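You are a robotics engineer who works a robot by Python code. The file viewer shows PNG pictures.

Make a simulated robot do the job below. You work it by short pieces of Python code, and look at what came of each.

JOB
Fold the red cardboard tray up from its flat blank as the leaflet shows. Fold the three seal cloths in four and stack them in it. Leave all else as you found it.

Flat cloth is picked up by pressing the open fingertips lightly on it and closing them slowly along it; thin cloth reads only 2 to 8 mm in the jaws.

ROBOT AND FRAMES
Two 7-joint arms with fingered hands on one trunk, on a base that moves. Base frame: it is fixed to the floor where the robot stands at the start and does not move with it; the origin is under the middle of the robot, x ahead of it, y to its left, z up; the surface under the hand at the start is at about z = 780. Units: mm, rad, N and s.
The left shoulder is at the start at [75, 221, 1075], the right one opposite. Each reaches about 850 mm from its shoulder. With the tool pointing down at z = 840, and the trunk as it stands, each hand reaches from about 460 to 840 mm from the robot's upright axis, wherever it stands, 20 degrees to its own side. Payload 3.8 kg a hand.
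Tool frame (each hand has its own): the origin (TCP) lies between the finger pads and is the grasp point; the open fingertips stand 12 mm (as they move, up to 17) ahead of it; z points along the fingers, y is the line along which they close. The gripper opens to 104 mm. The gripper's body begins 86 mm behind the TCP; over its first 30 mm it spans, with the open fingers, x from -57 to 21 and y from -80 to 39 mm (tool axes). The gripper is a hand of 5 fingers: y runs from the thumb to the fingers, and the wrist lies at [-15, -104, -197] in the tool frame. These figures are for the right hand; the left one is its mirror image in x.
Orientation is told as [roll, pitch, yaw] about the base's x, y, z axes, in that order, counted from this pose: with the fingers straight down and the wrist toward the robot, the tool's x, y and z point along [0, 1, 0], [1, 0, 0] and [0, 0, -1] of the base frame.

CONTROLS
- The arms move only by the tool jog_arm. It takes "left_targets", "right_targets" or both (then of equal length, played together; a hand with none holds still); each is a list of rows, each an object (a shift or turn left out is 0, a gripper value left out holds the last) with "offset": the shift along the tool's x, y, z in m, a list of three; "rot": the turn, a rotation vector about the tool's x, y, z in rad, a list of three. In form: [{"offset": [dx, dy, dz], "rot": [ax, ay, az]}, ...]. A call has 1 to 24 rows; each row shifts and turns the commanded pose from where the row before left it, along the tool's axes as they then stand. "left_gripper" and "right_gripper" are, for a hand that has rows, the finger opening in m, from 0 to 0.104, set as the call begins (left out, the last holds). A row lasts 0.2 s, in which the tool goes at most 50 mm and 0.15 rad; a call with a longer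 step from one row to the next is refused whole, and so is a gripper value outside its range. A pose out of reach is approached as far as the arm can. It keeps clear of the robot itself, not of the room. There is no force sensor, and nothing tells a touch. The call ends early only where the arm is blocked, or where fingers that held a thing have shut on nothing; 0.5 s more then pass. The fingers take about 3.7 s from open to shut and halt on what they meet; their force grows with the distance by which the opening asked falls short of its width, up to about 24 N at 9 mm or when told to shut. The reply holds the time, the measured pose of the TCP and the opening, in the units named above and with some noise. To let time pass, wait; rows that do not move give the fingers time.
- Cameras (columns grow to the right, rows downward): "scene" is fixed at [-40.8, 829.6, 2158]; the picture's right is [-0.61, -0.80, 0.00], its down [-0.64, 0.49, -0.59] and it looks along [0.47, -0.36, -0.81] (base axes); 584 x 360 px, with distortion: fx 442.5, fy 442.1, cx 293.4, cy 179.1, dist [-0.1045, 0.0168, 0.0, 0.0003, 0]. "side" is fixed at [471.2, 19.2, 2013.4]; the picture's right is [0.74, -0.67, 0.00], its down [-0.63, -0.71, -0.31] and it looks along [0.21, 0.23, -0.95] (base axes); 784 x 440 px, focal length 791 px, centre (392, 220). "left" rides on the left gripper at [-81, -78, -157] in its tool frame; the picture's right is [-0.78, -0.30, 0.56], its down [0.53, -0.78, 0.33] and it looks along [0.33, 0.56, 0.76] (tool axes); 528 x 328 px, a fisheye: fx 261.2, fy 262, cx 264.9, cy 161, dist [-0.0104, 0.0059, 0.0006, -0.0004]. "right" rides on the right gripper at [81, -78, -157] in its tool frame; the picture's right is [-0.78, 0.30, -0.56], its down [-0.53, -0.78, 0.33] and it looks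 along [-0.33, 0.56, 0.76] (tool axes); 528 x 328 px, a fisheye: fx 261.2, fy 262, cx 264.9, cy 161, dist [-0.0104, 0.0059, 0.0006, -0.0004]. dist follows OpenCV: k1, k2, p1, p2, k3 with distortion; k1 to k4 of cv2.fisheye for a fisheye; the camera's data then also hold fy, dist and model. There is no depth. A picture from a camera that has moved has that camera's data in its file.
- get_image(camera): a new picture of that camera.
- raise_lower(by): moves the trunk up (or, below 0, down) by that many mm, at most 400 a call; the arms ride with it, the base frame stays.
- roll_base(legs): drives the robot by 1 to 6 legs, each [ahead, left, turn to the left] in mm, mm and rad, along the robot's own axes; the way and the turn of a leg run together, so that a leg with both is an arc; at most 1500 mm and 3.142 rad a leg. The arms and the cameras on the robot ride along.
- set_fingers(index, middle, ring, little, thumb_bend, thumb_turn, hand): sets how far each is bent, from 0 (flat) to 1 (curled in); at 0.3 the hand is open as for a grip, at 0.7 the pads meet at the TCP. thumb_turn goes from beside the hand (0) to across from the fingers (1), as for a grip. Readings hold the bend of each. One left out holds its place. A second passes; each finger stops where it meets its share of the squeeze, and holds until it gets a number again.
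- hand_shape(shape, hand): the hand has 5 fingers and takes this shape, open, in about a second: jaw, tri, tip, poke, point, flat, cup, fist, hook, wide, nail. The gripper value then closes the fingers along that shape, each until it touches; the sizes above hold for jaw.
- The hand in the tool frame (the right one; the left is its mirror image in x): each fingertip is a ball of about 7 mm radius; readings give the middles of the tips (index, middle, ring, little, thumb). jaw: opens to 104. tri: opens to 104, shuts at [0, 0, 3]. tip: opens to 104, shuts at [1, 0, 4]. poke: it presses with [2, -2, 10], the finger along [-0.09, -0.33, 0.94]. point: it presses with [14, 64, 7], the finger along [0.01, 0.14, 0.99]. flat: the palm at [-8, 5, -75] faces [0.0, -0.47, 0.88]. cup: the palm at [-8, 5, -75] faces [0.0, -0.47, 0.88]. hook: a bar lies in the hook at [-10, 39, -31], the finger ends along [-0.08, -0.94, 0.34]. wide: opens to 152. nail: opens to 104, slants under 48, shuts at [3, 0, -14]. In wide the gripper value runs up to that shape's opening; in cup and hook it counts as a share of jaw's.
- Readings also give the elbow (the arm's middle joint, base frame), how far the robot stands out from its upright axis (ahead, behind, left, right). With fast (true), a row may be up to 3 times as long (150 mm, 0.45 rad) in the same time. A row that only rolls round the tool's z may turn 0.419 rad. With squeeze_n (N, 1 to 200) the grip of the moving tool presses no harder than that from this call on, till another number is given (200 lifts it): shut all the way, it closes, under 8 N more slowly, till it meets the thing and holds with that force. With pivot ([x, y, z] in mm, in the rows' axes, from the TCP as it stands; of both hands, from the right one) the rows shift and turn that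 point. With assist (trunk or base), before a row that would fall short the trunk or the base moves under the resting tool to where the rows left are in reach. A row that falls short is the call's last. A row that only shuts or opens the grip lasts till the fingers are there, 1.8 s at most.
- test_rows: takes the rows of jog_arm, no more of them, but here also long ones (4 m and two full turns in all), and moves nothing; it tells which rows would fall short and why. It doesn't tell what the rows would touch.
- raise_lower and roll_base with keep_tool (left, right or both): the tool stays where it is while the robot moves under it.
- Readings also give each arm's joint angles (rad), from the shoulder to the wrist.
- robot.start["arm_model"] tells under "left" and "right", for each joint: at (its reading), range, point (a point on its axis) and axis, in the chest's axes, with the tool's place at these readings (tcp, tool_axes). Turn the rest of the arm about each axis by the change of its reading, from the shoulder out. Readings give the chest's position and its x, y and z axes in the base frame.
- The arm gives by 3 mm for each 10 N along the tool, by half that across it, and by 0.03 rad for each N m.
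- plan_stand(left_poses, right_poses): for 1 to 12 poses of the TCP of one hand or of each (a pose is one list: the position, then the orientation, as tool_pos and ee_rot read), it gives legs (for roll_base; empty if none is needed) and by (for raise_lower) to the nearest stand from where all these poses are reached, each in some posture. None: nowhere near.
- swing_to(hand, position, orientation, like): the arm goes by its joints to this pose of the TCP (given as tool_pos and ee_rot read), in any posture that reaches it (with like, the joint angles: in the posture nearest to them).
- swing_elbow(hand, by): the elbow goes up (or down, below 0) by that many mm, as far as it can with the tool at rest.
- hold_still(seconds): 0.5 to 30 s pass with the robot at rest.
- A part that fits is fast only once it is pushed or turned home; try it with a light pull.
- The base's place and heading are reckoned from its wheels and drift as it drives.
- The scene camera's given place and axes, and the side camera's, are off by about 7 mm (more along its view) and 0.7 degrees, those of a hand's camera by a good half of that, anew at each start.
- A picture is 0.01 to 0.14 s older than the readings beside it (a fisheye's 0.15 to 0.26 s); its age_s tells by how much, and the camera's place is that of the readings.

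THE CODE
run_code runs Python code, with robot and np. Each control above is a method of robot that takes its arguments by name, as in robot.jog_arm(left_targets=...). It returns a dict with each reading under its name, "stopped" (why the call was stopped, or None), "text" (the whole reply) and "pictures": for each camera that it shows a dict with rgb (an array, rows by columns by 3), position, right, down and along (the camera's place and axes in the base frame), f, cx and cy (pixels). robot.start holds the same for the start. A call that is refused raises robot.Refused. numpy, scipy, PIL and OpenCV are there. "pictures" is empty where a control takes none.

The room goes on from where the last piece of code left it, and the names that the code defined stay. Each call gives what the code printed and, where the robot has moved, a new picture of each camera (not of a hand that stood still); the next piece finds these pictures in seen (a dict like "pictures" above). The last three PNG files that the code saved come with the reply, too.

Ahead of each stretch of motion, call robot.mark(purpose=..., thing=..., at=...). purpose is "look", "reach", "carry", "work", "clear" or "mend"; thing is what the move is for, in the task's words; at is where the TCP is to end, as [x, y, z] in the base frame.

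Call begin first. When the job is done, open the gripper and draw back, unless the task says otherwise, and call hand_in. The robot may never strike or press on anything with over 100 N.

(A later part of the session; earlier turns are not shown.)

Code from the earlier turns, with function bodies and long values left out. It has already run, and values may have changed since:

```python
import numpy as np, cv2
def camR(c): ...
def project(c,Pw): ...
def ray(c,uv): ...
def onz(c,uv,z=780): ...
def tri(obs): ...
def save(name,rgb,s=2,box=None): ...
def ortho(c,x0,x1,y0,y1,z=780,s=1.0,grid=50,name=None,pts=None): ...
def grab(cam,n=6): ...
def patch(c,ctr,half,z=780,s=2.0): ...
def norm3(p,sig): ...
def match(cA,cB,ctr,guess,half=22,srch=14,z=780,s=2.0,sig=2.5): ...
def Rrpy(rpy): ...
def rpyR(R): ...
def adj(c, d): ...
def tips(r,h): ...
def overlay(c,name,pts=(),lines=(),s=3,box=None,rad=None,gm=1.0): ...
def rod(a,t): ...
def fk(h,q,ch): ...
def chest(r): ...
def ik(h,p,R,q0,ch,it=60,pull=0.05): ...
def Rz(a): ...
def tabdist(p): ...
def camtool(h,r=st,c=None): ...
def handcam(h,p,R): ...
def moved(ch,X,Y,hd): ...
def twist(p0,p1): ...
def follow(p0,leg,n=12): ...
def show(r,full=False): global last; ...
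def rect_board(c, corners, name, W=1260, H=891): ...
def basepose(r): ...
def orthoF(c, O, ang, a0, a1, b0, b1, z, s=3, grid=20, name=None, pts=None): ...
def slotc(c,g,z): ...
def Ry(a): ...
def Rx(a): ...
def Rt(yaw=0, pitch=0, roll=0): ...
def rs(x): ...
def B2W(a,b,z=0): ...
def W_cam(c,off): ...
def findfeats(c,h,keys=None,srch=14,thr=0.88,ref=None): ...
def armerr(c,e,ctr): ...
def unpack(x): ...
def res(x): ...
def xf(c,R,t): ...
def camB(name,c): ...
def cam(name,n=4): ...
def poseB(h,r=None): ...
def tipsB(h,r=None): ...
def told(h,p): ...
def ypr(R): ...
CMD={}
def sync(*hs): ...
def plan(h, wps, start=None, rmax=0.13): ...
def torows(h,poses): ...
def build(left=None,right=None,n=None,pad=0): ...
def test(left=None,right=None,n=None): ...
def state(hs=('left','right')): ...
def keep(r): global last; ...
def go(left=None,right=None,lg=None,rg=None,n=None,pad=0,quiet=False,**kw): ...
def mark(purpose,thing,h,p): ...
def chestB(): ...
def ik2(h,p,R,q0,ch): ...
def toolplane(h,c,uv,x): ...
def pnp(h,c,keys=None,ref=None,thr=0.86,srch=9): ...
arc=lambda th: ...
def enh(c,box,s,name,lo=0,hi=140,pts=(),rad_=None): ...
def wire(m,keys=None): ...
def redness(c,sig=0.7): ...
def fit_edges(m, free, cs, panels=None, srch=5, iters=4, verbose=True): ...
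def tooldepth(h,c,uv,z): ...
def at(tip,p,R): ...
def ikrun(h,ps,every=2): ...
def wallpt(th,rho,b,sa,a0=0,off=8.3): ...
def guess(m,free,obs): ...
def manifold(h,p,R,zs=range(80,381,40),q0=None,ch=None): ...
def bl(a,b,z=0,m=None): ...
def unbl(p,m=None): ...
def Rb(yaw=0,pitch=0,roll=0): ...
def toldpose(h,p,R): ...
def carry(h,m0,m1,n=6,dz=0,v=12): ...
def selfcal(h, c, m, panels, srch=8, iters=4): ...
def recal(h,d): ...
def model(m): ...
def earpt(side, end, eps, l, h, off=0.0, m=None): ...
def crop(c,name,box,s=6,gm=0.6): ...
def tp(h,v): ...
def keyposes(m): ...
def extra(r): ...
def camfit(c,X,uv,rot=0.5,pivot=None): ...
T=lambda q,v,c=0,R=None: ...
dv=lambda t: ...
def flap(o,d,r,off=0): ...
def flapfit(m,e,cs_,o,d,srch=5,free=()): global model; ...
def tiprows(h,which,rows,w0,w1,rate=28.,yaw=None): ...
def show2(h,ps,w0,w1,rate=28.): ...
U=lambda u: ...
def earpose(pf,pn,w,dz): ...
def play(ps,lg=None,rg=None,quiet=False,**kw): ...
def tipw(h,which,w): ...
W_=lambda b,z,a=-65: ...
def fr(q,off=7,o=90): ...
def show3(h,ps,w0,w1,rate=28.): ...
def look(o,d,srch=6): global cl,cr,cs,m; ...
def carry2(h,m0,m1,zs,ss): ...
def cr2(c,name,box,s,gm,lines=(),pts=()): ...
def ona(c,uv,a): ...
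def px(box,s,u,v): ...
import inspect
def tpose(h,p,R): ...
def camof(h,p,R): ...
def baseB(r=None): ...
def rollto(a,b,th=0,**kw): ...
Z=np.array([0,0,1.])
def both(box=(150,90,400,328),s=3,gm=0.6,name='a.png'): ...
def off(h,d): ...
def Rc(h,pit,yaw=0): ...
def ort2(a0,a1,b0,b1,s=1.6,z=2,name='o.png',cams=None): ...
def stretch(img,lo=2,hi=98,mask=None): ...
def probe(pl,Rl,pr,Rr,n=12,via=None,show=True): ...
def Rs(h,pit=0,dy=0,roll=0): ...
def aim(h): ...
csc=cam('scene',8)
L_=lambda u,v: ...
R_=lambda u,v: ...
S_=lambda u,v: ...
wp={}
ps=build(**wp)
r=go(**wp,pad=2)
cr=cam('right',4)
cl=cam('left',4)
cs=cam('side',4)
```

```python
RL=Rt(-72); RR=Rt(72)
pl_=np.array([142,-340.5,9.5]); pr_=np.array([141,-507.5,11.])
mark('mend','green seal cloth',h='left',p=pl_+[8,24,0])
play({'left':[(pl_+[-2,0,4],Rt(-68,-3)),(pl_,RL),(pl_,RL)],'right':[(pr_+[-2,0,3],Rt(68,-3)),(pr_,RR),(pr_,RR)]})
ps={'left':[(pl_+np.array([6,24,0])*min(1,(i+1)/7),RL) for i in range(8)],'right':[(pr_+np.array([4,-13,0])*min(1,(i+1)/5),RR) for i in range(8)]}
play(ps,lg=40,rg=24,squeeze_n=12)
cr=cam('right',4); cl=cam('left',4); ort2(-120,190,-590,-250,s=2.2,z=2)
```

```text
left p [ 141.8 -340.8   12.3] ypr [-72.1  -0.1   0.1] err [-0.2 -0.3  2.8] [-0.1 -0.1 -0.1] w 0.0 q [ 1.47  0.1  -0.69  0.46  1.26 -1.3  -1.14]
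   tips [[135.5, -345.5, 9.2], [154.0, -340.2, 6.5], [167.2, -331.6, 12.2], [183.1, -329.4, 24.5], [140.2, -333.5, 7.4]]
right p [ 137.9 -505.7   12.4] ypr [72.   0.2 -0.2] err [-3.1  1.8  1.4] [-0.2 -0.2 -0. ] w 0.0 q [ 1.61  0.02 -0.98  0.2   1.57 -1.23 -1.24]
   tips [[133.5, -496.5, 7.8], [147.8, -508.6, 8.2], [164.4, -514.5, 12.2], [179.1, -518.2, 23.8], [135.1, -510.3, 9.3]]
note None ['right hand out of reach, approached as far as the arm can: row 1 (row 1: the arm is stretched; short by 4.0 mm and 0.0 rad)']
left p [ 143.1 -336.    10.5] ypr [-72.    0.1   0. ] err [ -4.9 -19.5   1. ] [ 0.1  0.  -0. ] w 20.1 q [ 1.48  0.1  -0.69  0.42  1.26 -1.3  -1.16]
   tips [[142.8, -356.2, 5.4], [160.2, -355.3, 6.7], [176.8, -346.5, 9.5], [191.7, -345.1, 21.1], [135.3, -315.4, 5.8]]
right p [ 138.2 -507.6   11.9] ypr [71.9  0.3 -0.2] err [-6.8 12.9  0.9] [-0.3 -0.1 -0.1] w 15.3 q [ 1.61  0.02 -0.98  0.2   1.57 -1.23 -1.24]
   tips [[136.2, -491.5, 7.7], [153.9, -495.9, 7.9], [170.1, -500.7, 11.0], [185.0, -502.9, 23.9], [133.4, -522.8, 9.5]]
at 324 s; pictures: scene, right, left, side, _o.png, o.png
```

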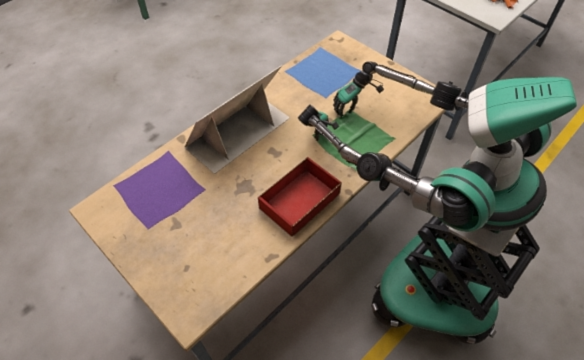

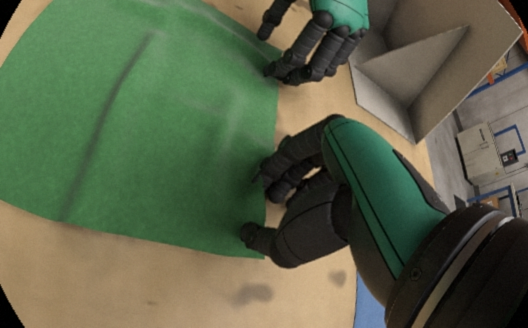

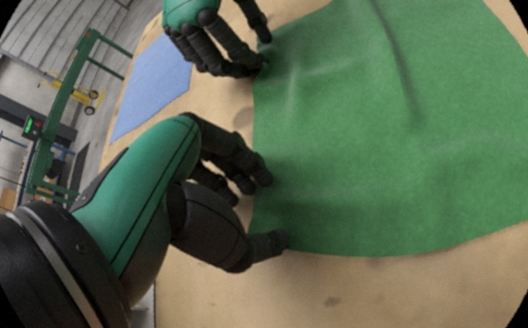

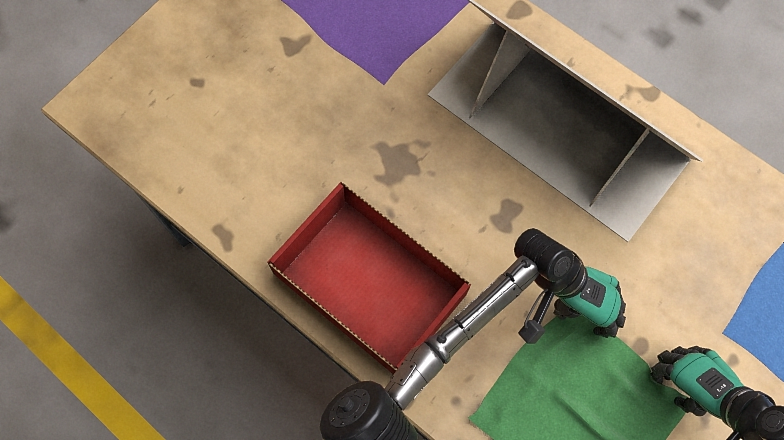

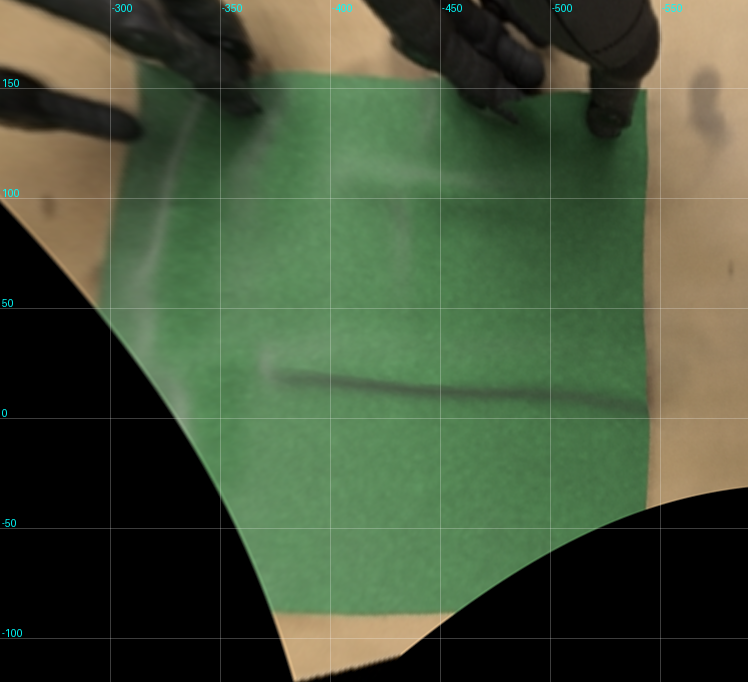

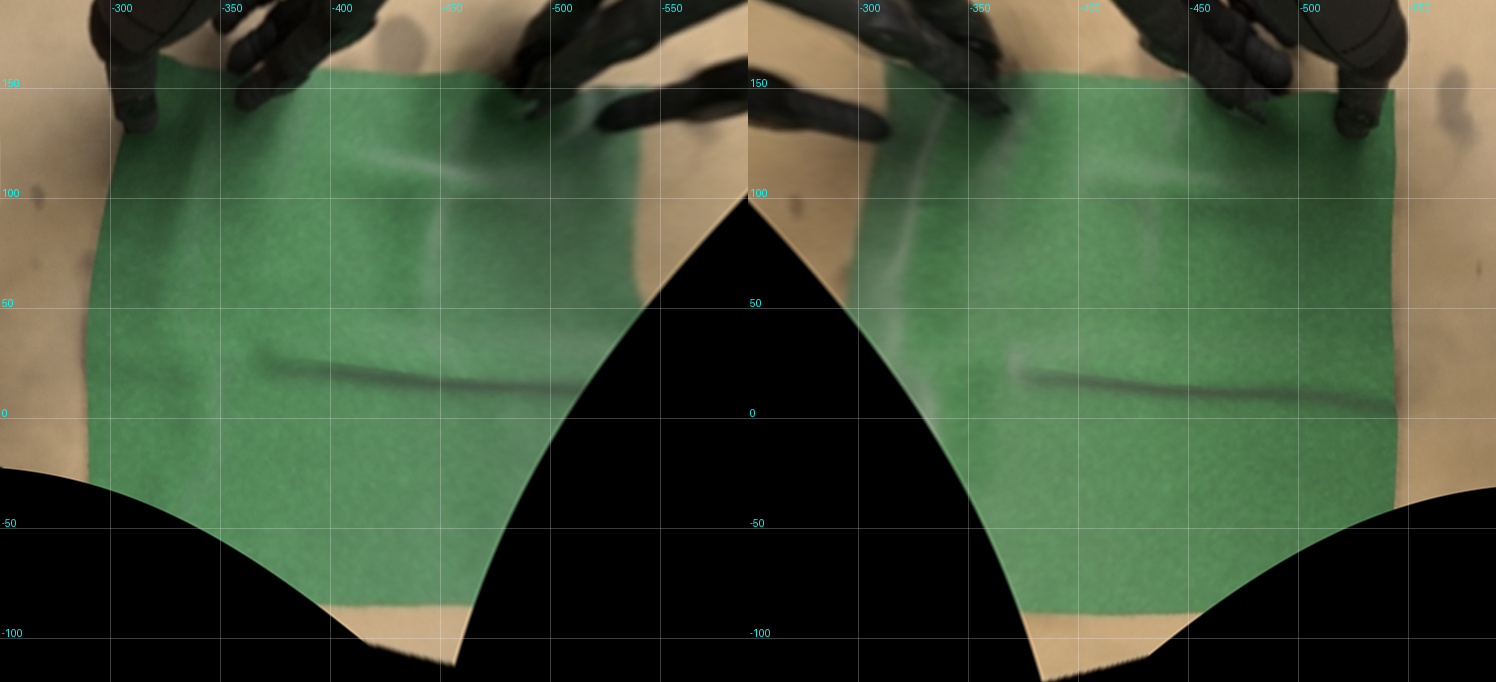

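```python
_src=inspect.getsource(play); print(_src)
def play(ps,lg=None,rg=None,quiet=False,**kw):
    N=len(list(ps.values())[0]); k=int(np.ceil(N/24)); m=int(np.ceil(N/k))
    for i in range(0,N,m):
        a={h+'_targets':torows(h,p[i:i+m]) for h,p in ps.items()}
        if lg is not None and i==0: a['left_gripper']=lg/1000
        if rg is not None and i==0: a['right_gripper']=rg/1000
        r=keep(robot.jog_arm(**a,**kw))
        for h,p in ps.items(): CMD[h]=p[i:i+m][-1]
        ex=extra(r)
        if r['stopped'] or ex: print('STOPPED' if r['stopped'] else 'note',r['stopped'],ex)
        if r['stopped'] or any('out of reach' in l for l in ex):
            sync(*ps); break
    if not quiet: state(tuple(ps))
    return r
keep(robot.hold_still(seconds=0.5)) if 0 else None
sync(); print(aim('left'),aim('right'))
```

```text
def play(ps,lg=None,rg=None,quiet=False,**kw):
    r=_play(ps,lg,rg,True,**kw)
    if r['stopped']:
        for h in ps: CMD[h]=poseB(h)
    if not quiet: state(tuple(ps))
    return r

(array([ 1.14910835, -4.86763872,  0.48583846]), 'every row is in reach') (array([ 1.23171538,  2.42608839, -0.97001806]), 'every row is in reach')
at 324 s; pictures: scene, side
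```

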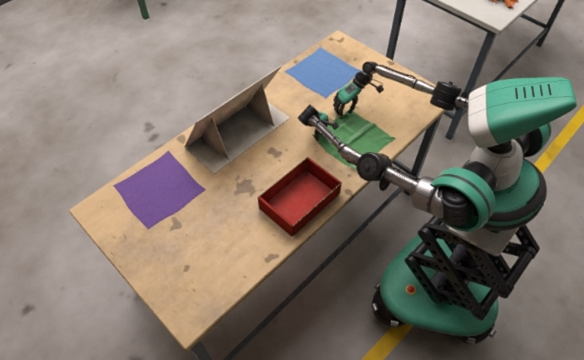

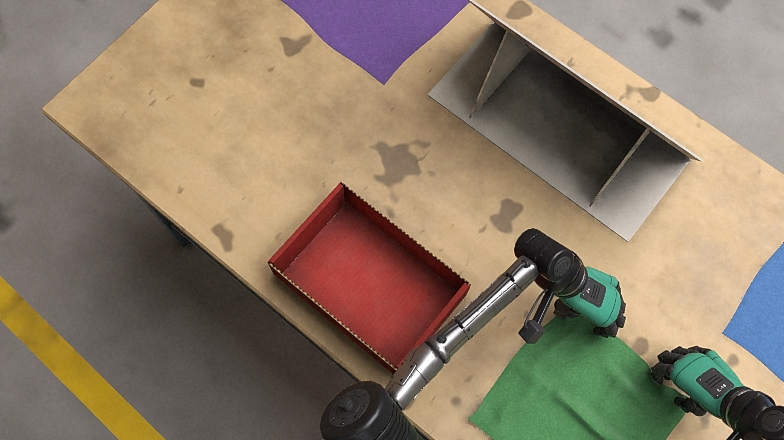

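```python
pl_=CMD['left'][0]; RL=CMD['left'][1]
mark('mend','green seal cloth',h='left',p=pl_+[0,24,-1])
play({'left':[(pl_+[-0.3*i,6*i,-1.2],RL) for i in(1,2,3,4)]},quiet=True)
wp={'left':[(off('left',[-3,0,25]),None,12,10),(np.array([36,-314,62.]),Rc('left',0),22)],'right':[(off('right',[-4,0,25]),None,12,10),(np.array([34,-520,62.]),Rc('right',0),22)]}
mark('reach','green seal cloth',h='right',p=[34,-520,11])
go(**wp,lg=32,rg=32,pad=2)
cr=cam('right',6); cl=cam('left',6); cs=cam('side',6); ort2(-120,190,-590,-250,s=2.2,z=2); ortho(cs,-120,190,-590,-250,z=2,s=2.2,name='s.png')
```

```text
left p [  36.9 -315.    61.5] ypr [-4.3 -0.1 -3.4] err [ 0.9 -1.  -0.5] [-0.4 -0.1  0.2] w 34.3 q [ 1.03  0.54 -0.72  1.82  0.57 -1.5   0.72]
   tips [[59.2, -323.9, 57.4], [61.0, -305.9, 56.8], [61.7, -289.0, 60.6], [64.3, -273.0, 71.2], [12.7, -313.5, 58.4]]
right p [  35.2 -520.1   61.1] ypr [ 4.4 -0.3  3.2] err [ 1.2 -0.1 -0.9] [ 0.2 -0.3 -0.1] w 33.3 q [ 1.44  0.68 -1.23  1.77  0.82 -1.3   0.98]
   tips [[57.7, -512.5, 58.2], [58.7, -529.2, 56.0], [60.6, -546.5, 58.5], [64.1, -560.4, 70.7], [11.3, -521.4, 58.5]]
at 328 s; pictures: scene, right, left, side, _o.png, o.png, s.png
```

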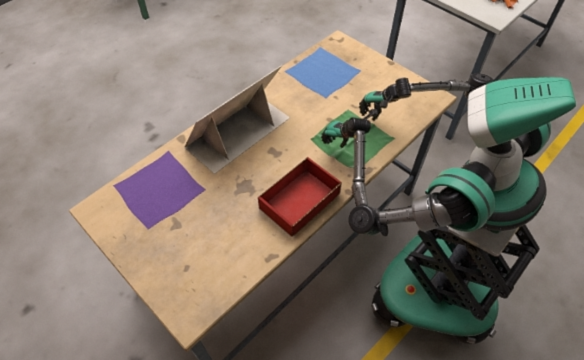

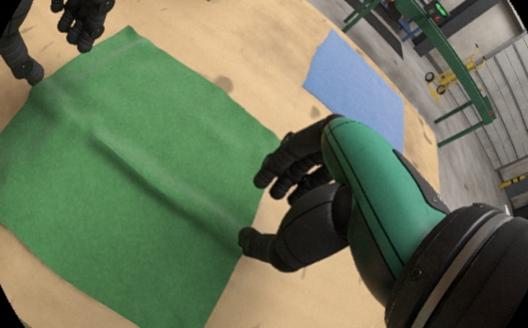

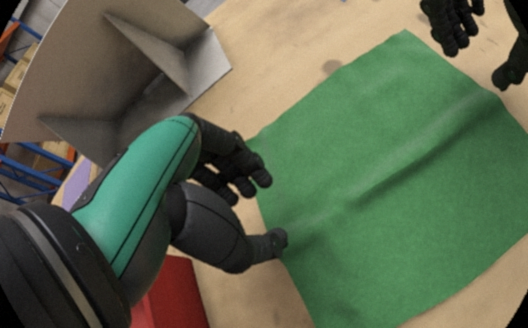

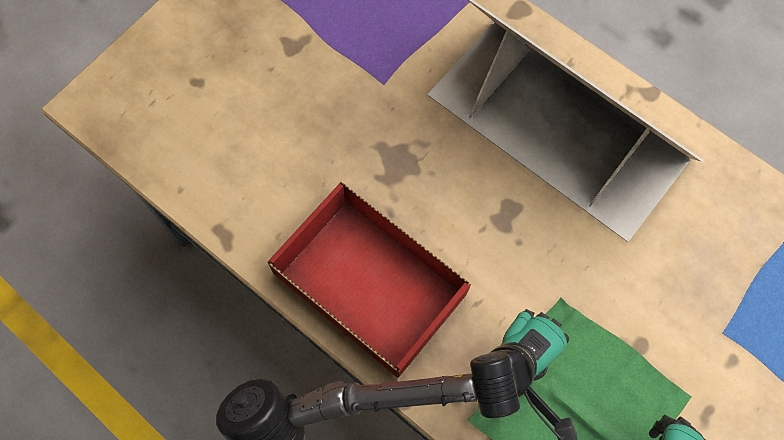

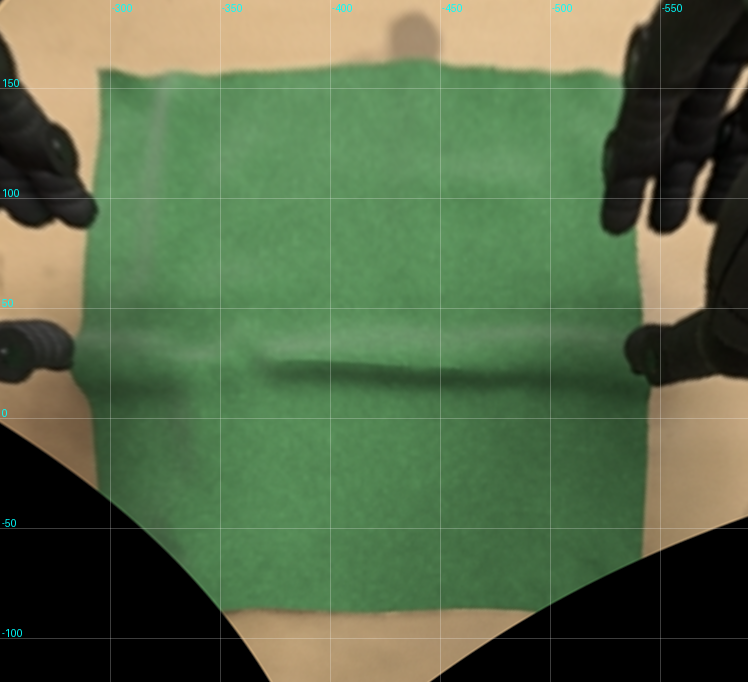

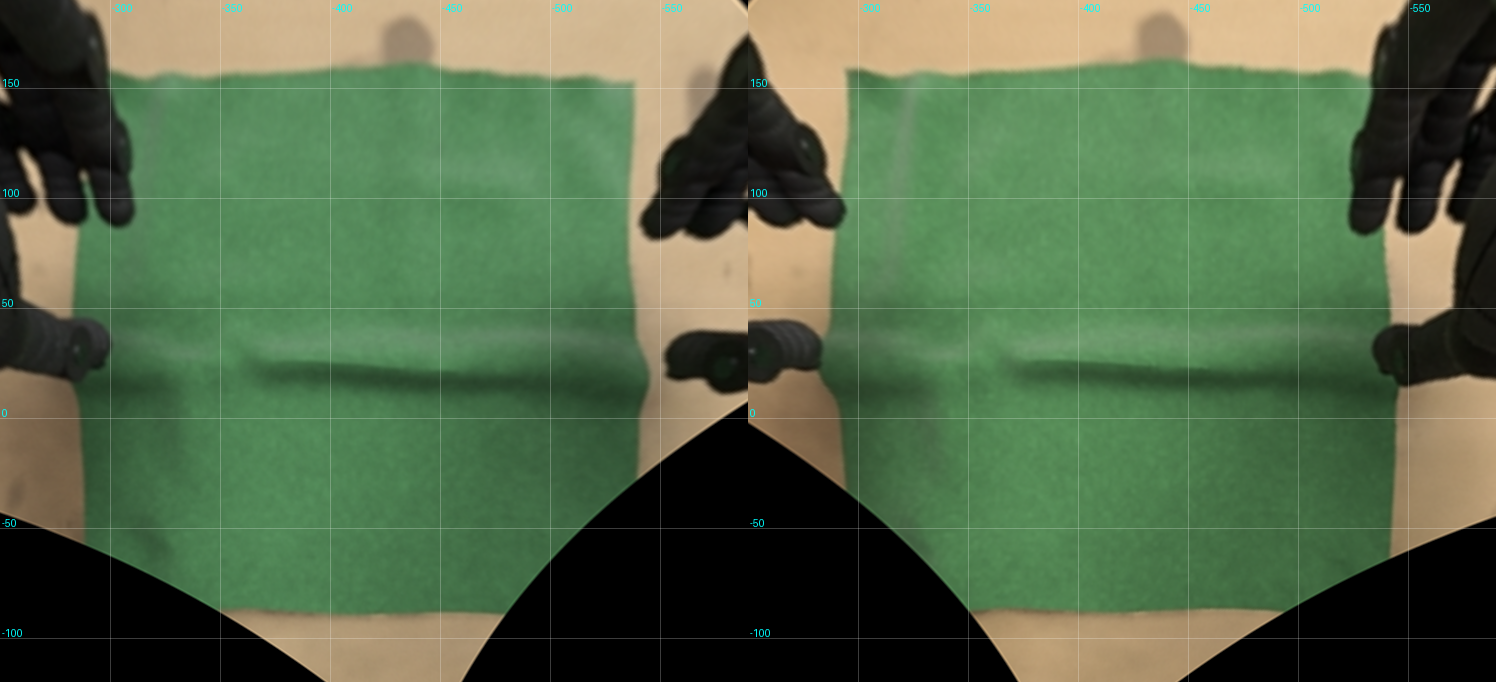

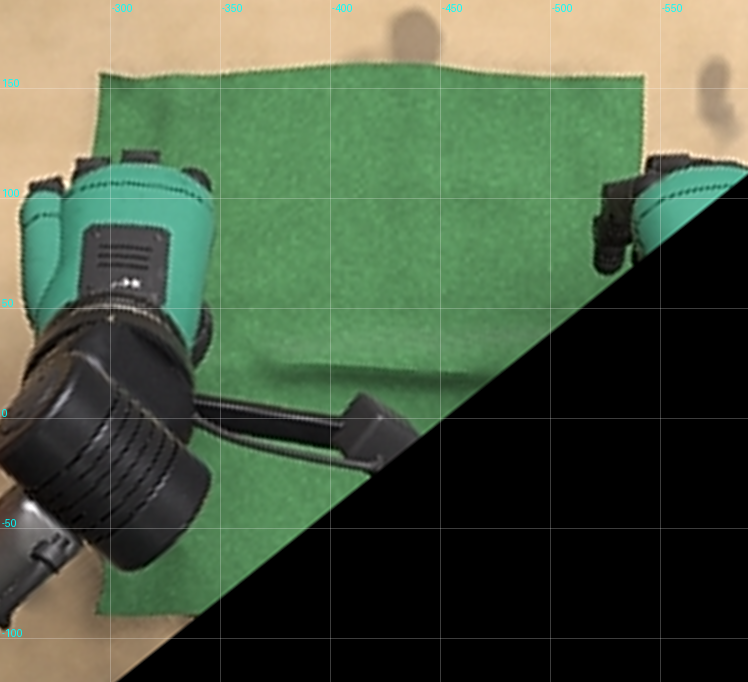

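```python
def pinch(G,RG,w,zc={'left':9.0,'right':10.0},thing='green seal cloth',via=True,sq=10):
    wp={h:([(G[h]+34*Z,RG[h],14,10)] if via else [])+[(G[h]+19*Z,RG[h],10),(G[h]+zc[h]*Z,RG[h],4)] for h in G}
    h0=list(G)[-1]; mark('reach',thing,h=h0,p=wp[h0][-1][0])
    go(**wp,lg=w if 'left' in G else None,rg=w if 'right' in G else None,pad=1)
def shut(hs,thing,n=8,sq=10):
    mark('work',thing,h=hs[-1],p=CMD[hs[-1]][0])
    return play({h:[CMD[h]]*n for h in hs},lg=0 if 'left' in hs else None,rg=0 if 'right' in hs else None,squeeze_n=sq)
G={'left':np.array([33,-313.,0]),'right':np.array([32,-518.,0])}; RG={h:Rc(h,0) for h in G}
pinch(G,RG,28)
```

```text
left p [  33.3 -314.    11.3] ypr [-4.4 -0.3 -3.1] err [ 0.3 -1.   2.3] [-0.1 -0.3  0.1] w 28.2 q [ 0.95  0.56 -0.77  1.8   0.52 -1.39  0.74]
   tips [[53.9, -321.5, 7.8], [54.8, -304.8, 6.6], [56.9, -289.1, 10.2], [60.1, -272.2, 20.7], [11.2, -312.6, 8.5]]
right p [  33.2 -517.6   12.9] ypr [ 4.7 -0.2  3.2] err [1.2 0.4 2.9] [ 0.2 -0.2  0.2] w 28.6 q [ 1.35  0.67 -1.26  1.74  0.73 -1.22  1.  ]
   tips [[54.3, -509.5, 9.1], [55.1, -527.4, 9.4], [56.7, -543.8, 10.4], [60.7, -557.1, 22.0], [11.6, -519.1, 10.0]]
at 330 s; pictures: scene, right, left, side
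```

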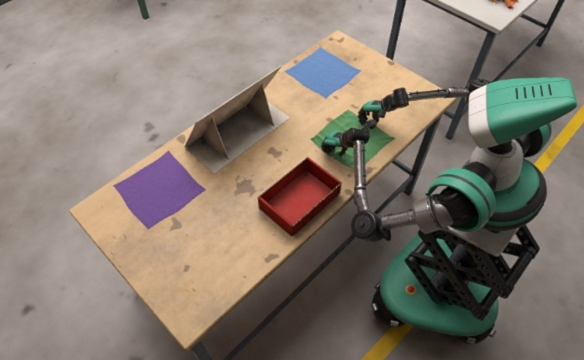

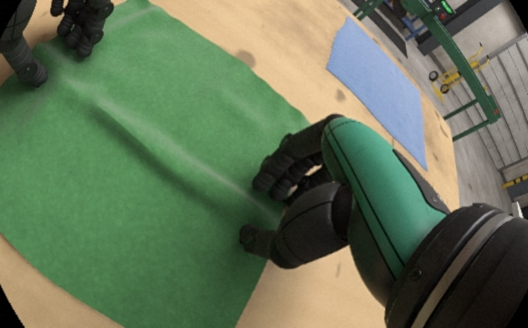

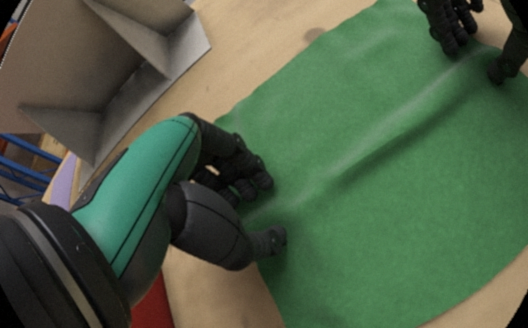

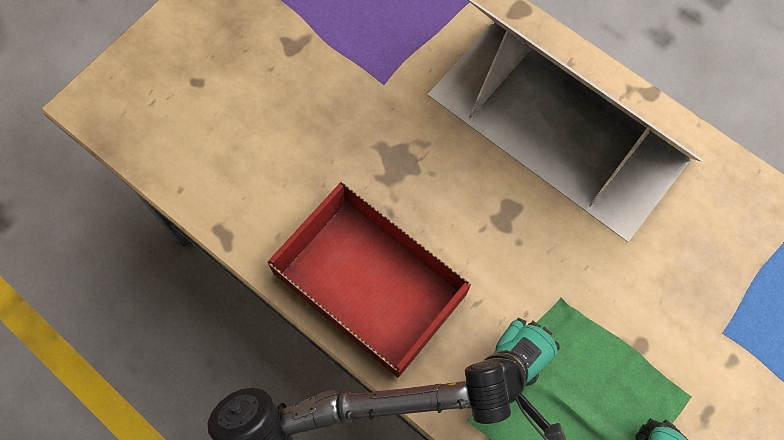

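```python
shut(['left','right'],'green seal cloth')
cr=cam('right',4); cl=cam('left',4); cs=cam('side',4); both(box=(40,20,340,280),s=2.6); ort2(-120,190,-590,-250,s=2.2,z=2)
```

```text
left p [  32.1 -314.5   11.5] ypr [-4.4  0.  -3.2] err [-0.9 -1.5  2.5] [-0.2  0.   0.1] w 0.0 q [ 0.95  0.56 -0.77  1.8   0.52 -1.39  0.74]
   tips [[32.4, -321.4, 7.8], [36.6, -304.0, 8.1], [34.7, -286.6, 9.8], [37.3, -272.0, 21.0], [21.7, -313.1, 7.7]]
right p [  31.7 -517.3   13. ] ypr [4.7 0.1 3.3] err [-0.3  0.7  3. ] [0.3 0.1 0.2] w 0.0 q [ 1.35  0.67 -1.26  1.74  0.74 -1.22  1.  ]
   tips [[35.9, -509.1, 8.9], [36.0, -528.1, 9.1], [34.8, -544.5, 11.3], [36.8, -559.6, 22.5], [23.7, -516.7, 9.1]]
at 334 s; pictures: scene, right, left, side, a.png, _o.png, o.png
```

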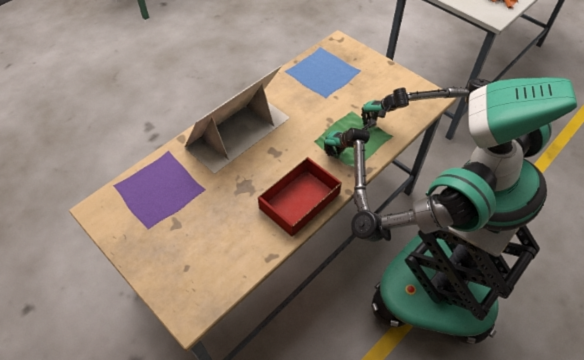

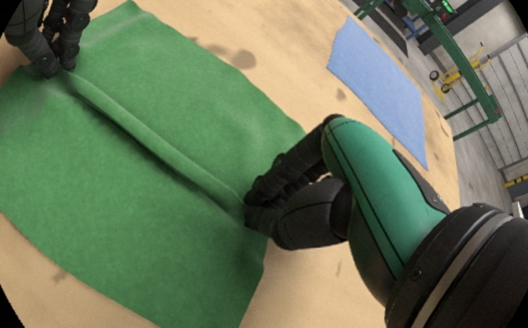

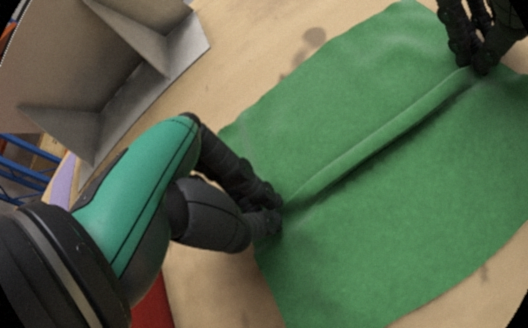

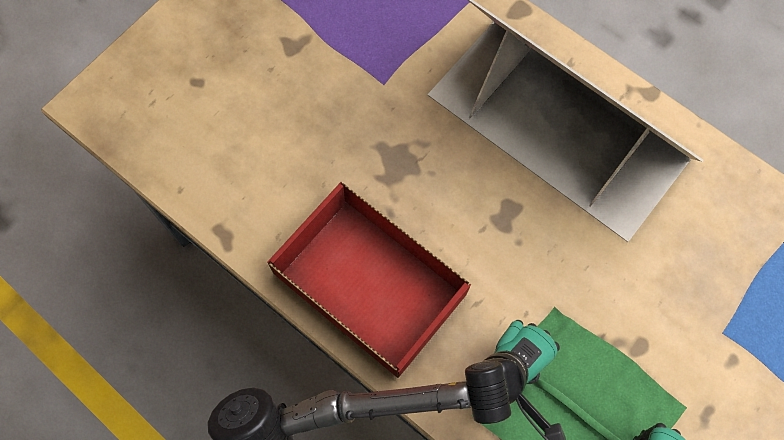

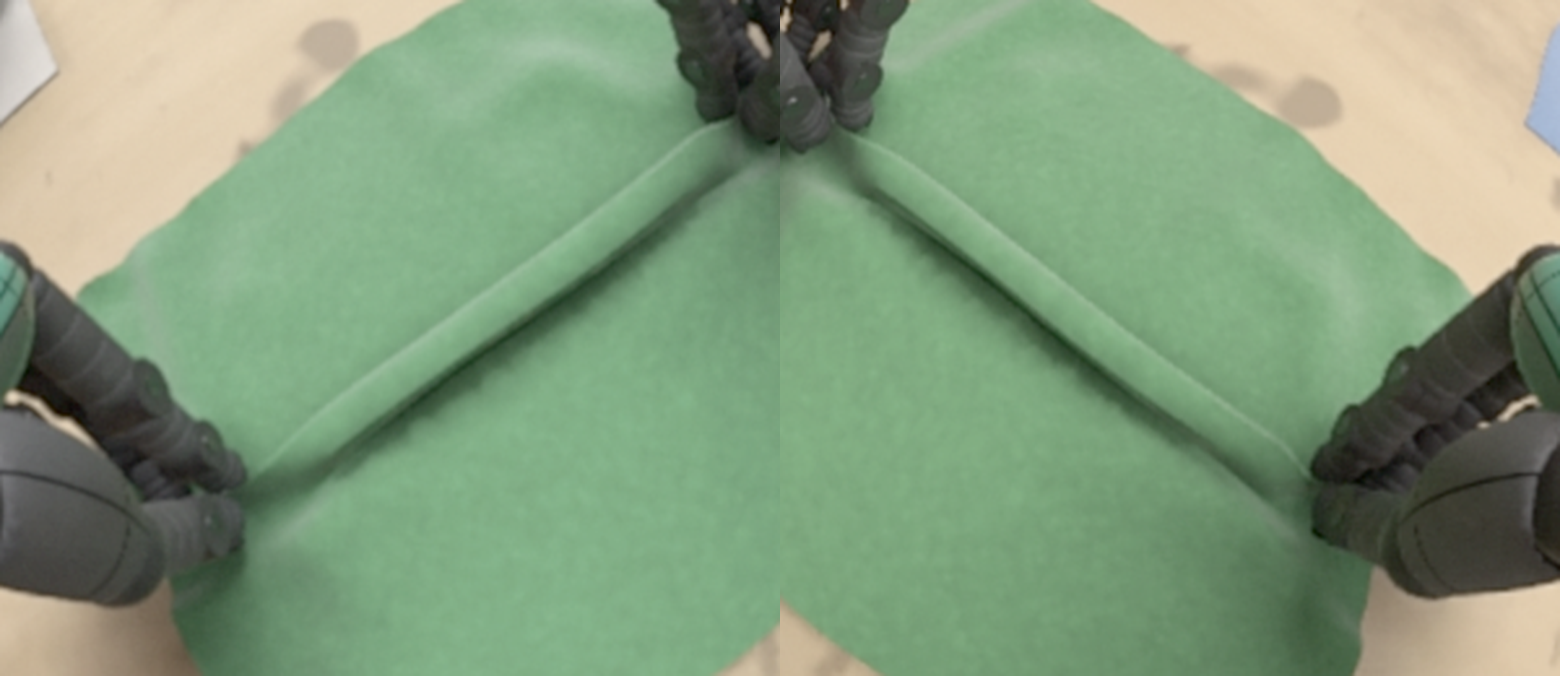

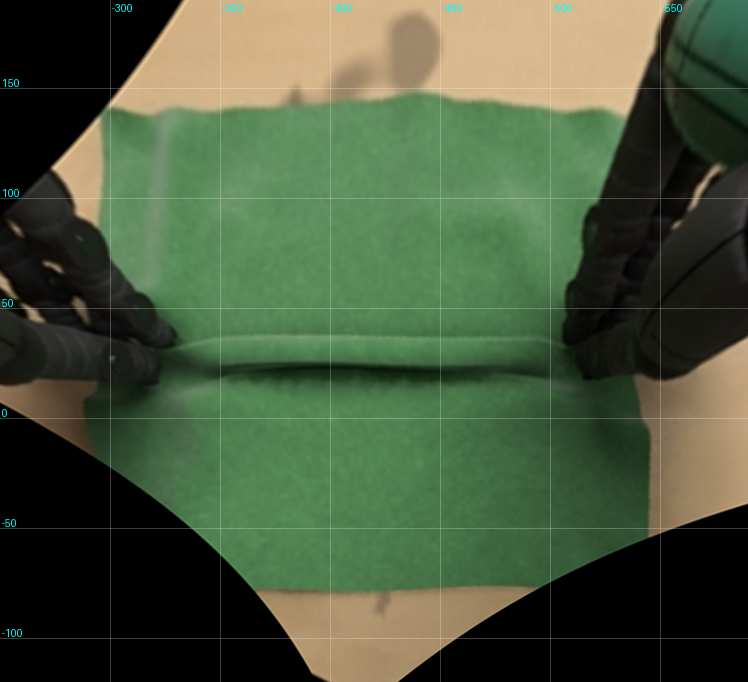

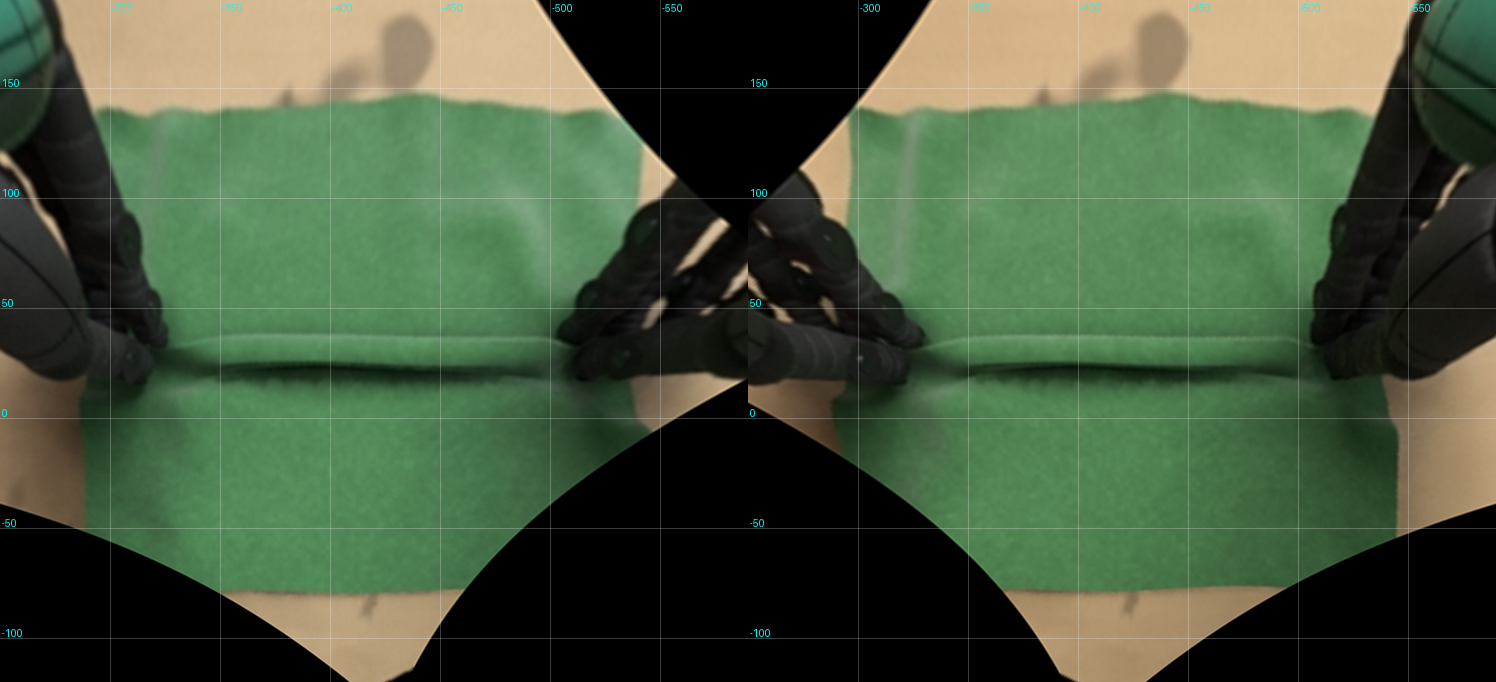

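```python
wp={h:[(off(h,[0,-1*sg,22]),None,8,8),(off(h,[12,-1.5*sg,90]),None,17,20),(off(h,[62,-1.5*sg,145]),None,18)] for h,sg in(('left',1),('right',-1))}
mark('work','green seal cloth',h='right',p=wp['right'][-1][0])
r=go(**wp,pad=2)
cr=cam('right',2); cl=cam('left',2); both(box=(0,0,400,328),s=2)
```

```text
left p [  94.7 -315.1  153.3] ypr [-4.5 -0.2 -3.2] err [-0.3 -0.6 -0.7] [-0.2 -0.2  0. ] w 0.0 q [ 1.31  0.4  -0.69  1.54  0.65 -1.59  0.58]
   tips [[95.0, -322.0, 149.6], [98.9, -304.5, 149.1], [97.3, -287.3, 151.6], [99.9, -272.7, 162.8], [84.3, -313.7, 149.4]]
right p [  95.  -516.4  153.7] ypr [ 4.2 -0.2  3.3] err [ 1.   0.1 -1.3] [ 0.3 -0.1 -0.3] w 0.0 q [ 1.61  0.52 -1.14  1.46  0.94 -1.39  0.79]
   tips [[99.2, -508.3, 149.6], [99.2, -527.3, 149.8], [97.9, -543.6, 152.1], [99.6, -558.8, 163.2], [88.2, -516.8, 151.0]]
at 338 s; pictures: scene, right, left, side, a.png
```

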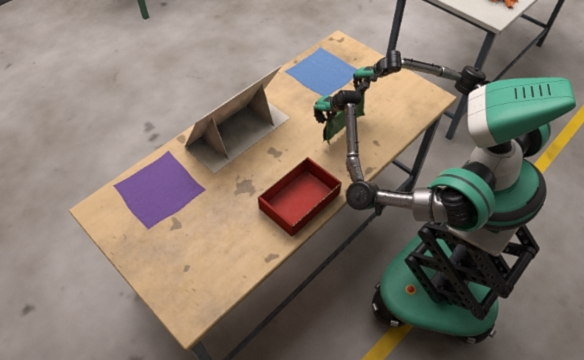

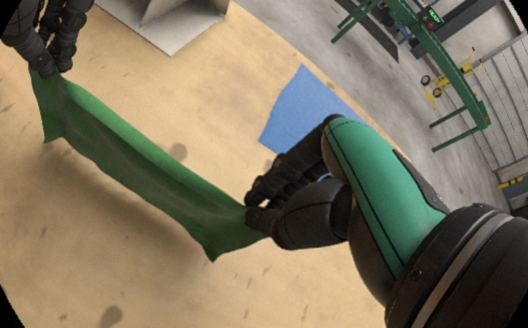

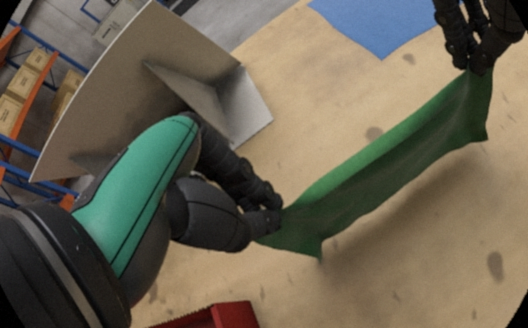

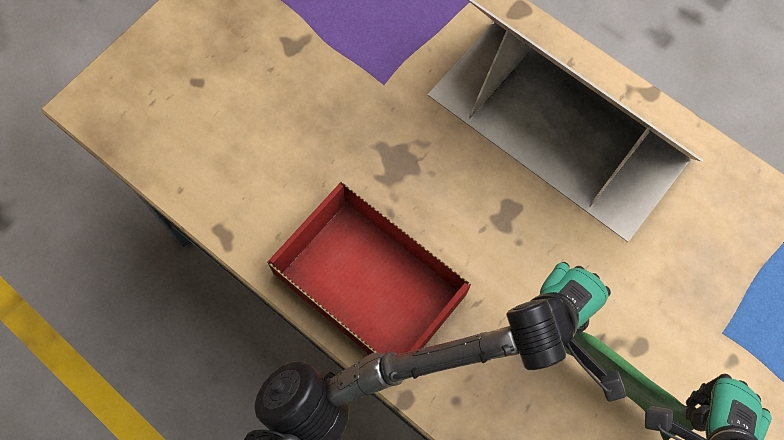

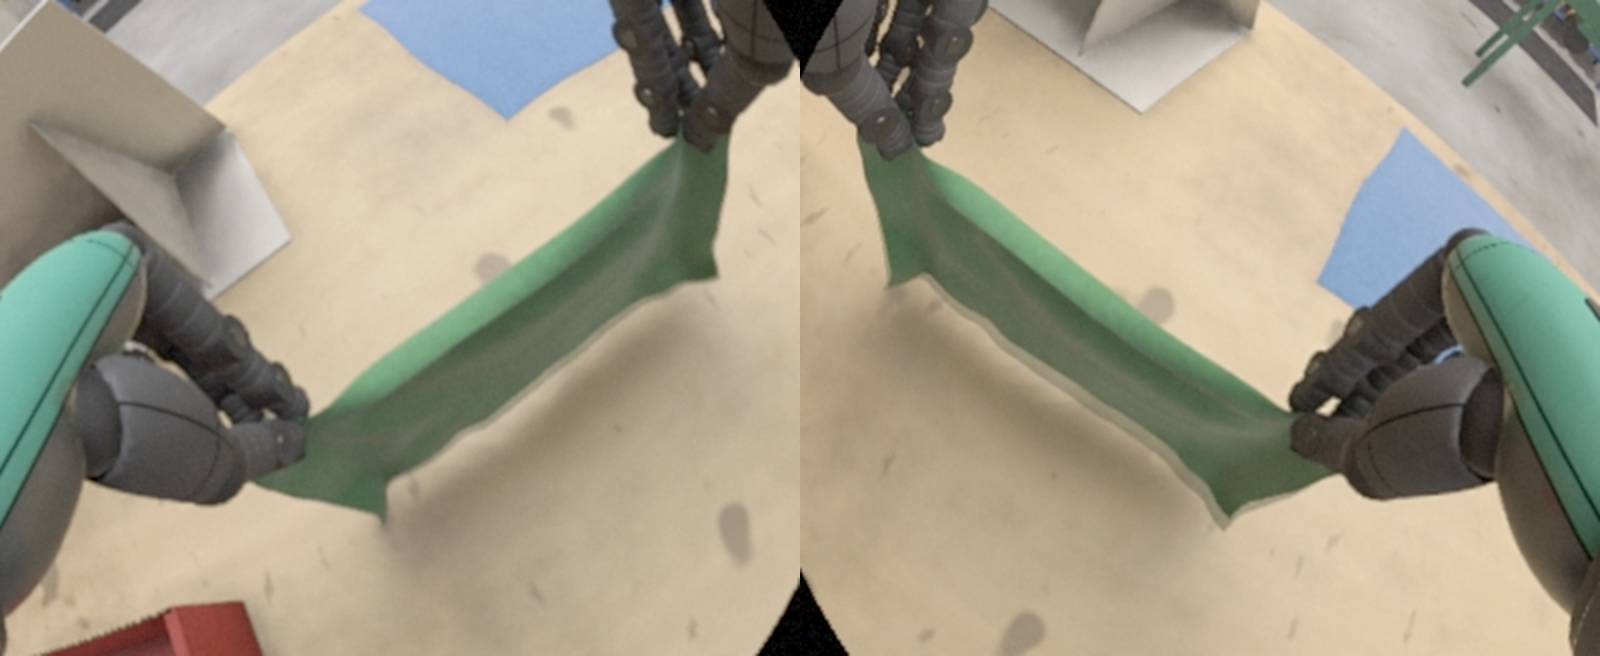

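```python
def lay1(a_end,bs,thing,da=0):
    wp={}
    for h in('left','right'):
        b=bs[h]; a=a_end
        wp[h]=[(np.array([a+135,b,122]),Rc(h,-4),14,15),(np.array([a+88,b,62]),Rc(h,-14),14,20),(np.array([a+35,b,27]),Rc(h,-22),13,15),(np.array([a,b,17.]),Rc(h,-25),9)]
    mark('work',thing,h='right',p=wp['right'][-1][0]); return go(**wp,pad=1)
def release1(thing,w=30):
    wp={}
    for h,sg in(('left',1),('right',-1)):
        wp[h]=[(off(h,[-3,0,3]),None,1.5),(off(h,[-10,0,9]),Rc(h,-23),4),(off(h,[-10,3*sg,35]),Rc(h,-14,-8*sg),10,10),(off(h,[25,6*sg,80]),Rc(h,0,-35*sg),16)]
    mark('clear',thing,h='right',p=wp['right'][-1][0]); return go(**wp,lg=w,rg=w,pad=1)
lay1(-55,{'left':-313.5,'right':-517.5},'green seal cloth')
cr=cam('right',2); cl=cam('left',2); both(box=(0,0,400,328),s=2)
release1('green seal cloth')
cr=cam('right',4); cl=cam('left',4); ort2(-120,120,-590,-250,s=2.2,z=3)
```

```text
left p [ -55.2 -314.8   17.7] ypr [ -4.2 -25.   -3.4] err [-0.2 -1.3  0.7] [-0.3  0.   0.1] w 0.0 q [ 0.52  0.83 -0.78  2.33 -0.09 -1.16  1.1 ]
   tips [[-53.5, -321.8, 14.7], [-49.6, -304.3, 15.3], [-52.1, -287.0, 16.3], [-54.3, -272.0, 27.0], [-61.5, -313.5, 10.2]]
right p [ -55.3 -517.5   16.4] ypr [  4.6 -24.9   3.3] err [-0.3 -0.  -0.6] [0.3 0.1 0.2] w 0.0 q [ 1.12  0.93 -1.38  2.28 -0.02 -1.22  1.45]
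   tips [[-49.8, -509.3, 14.7], [-49.7, -528.3, 14.3], [-51.6, -544.7, 15.3], [-54.4, -560.2, 25.7], [-60.3, -517.9, 11.1]]
left p [ -29.8 -308.    96.9] ypr [-39.5  -0.1  -3. ] err [ 0.2 -0.5 -0.1] [-0.1 -0.1 -0. ] w 29.6 q [ 1.06  0.8  -0.7   1.98  1.13 -1.36  0.2 ]
   tips [[-17.3, -327.3, 94.0], [-6.1, -314.1, 92.3], [5.8, -300.9, 96.0], [17.1, -289.2, 106.3], [-47.8, -293.8, 93.9]]
right p [ -29.3 -524.    96.1] ypr [39.7 -0.2  3.2] err [ 0.7 -0.5 -0.9] [ 0.3 -0.   0.2] w 28.6 q [ 1.52  0.9  -1.24  1.92  1.3  -1.09  0.33]
   tips [[-15.8, -505.0, 91.4], [-5.8, -518.0, 91.8], [4.8, -531.4, 94.6], [18.2, -541.6, 105.9], [-46.7, -538.8, 92.9]]
at 345 s; pictures: scene, right, left, side, a.png, _o.png, o.png
```

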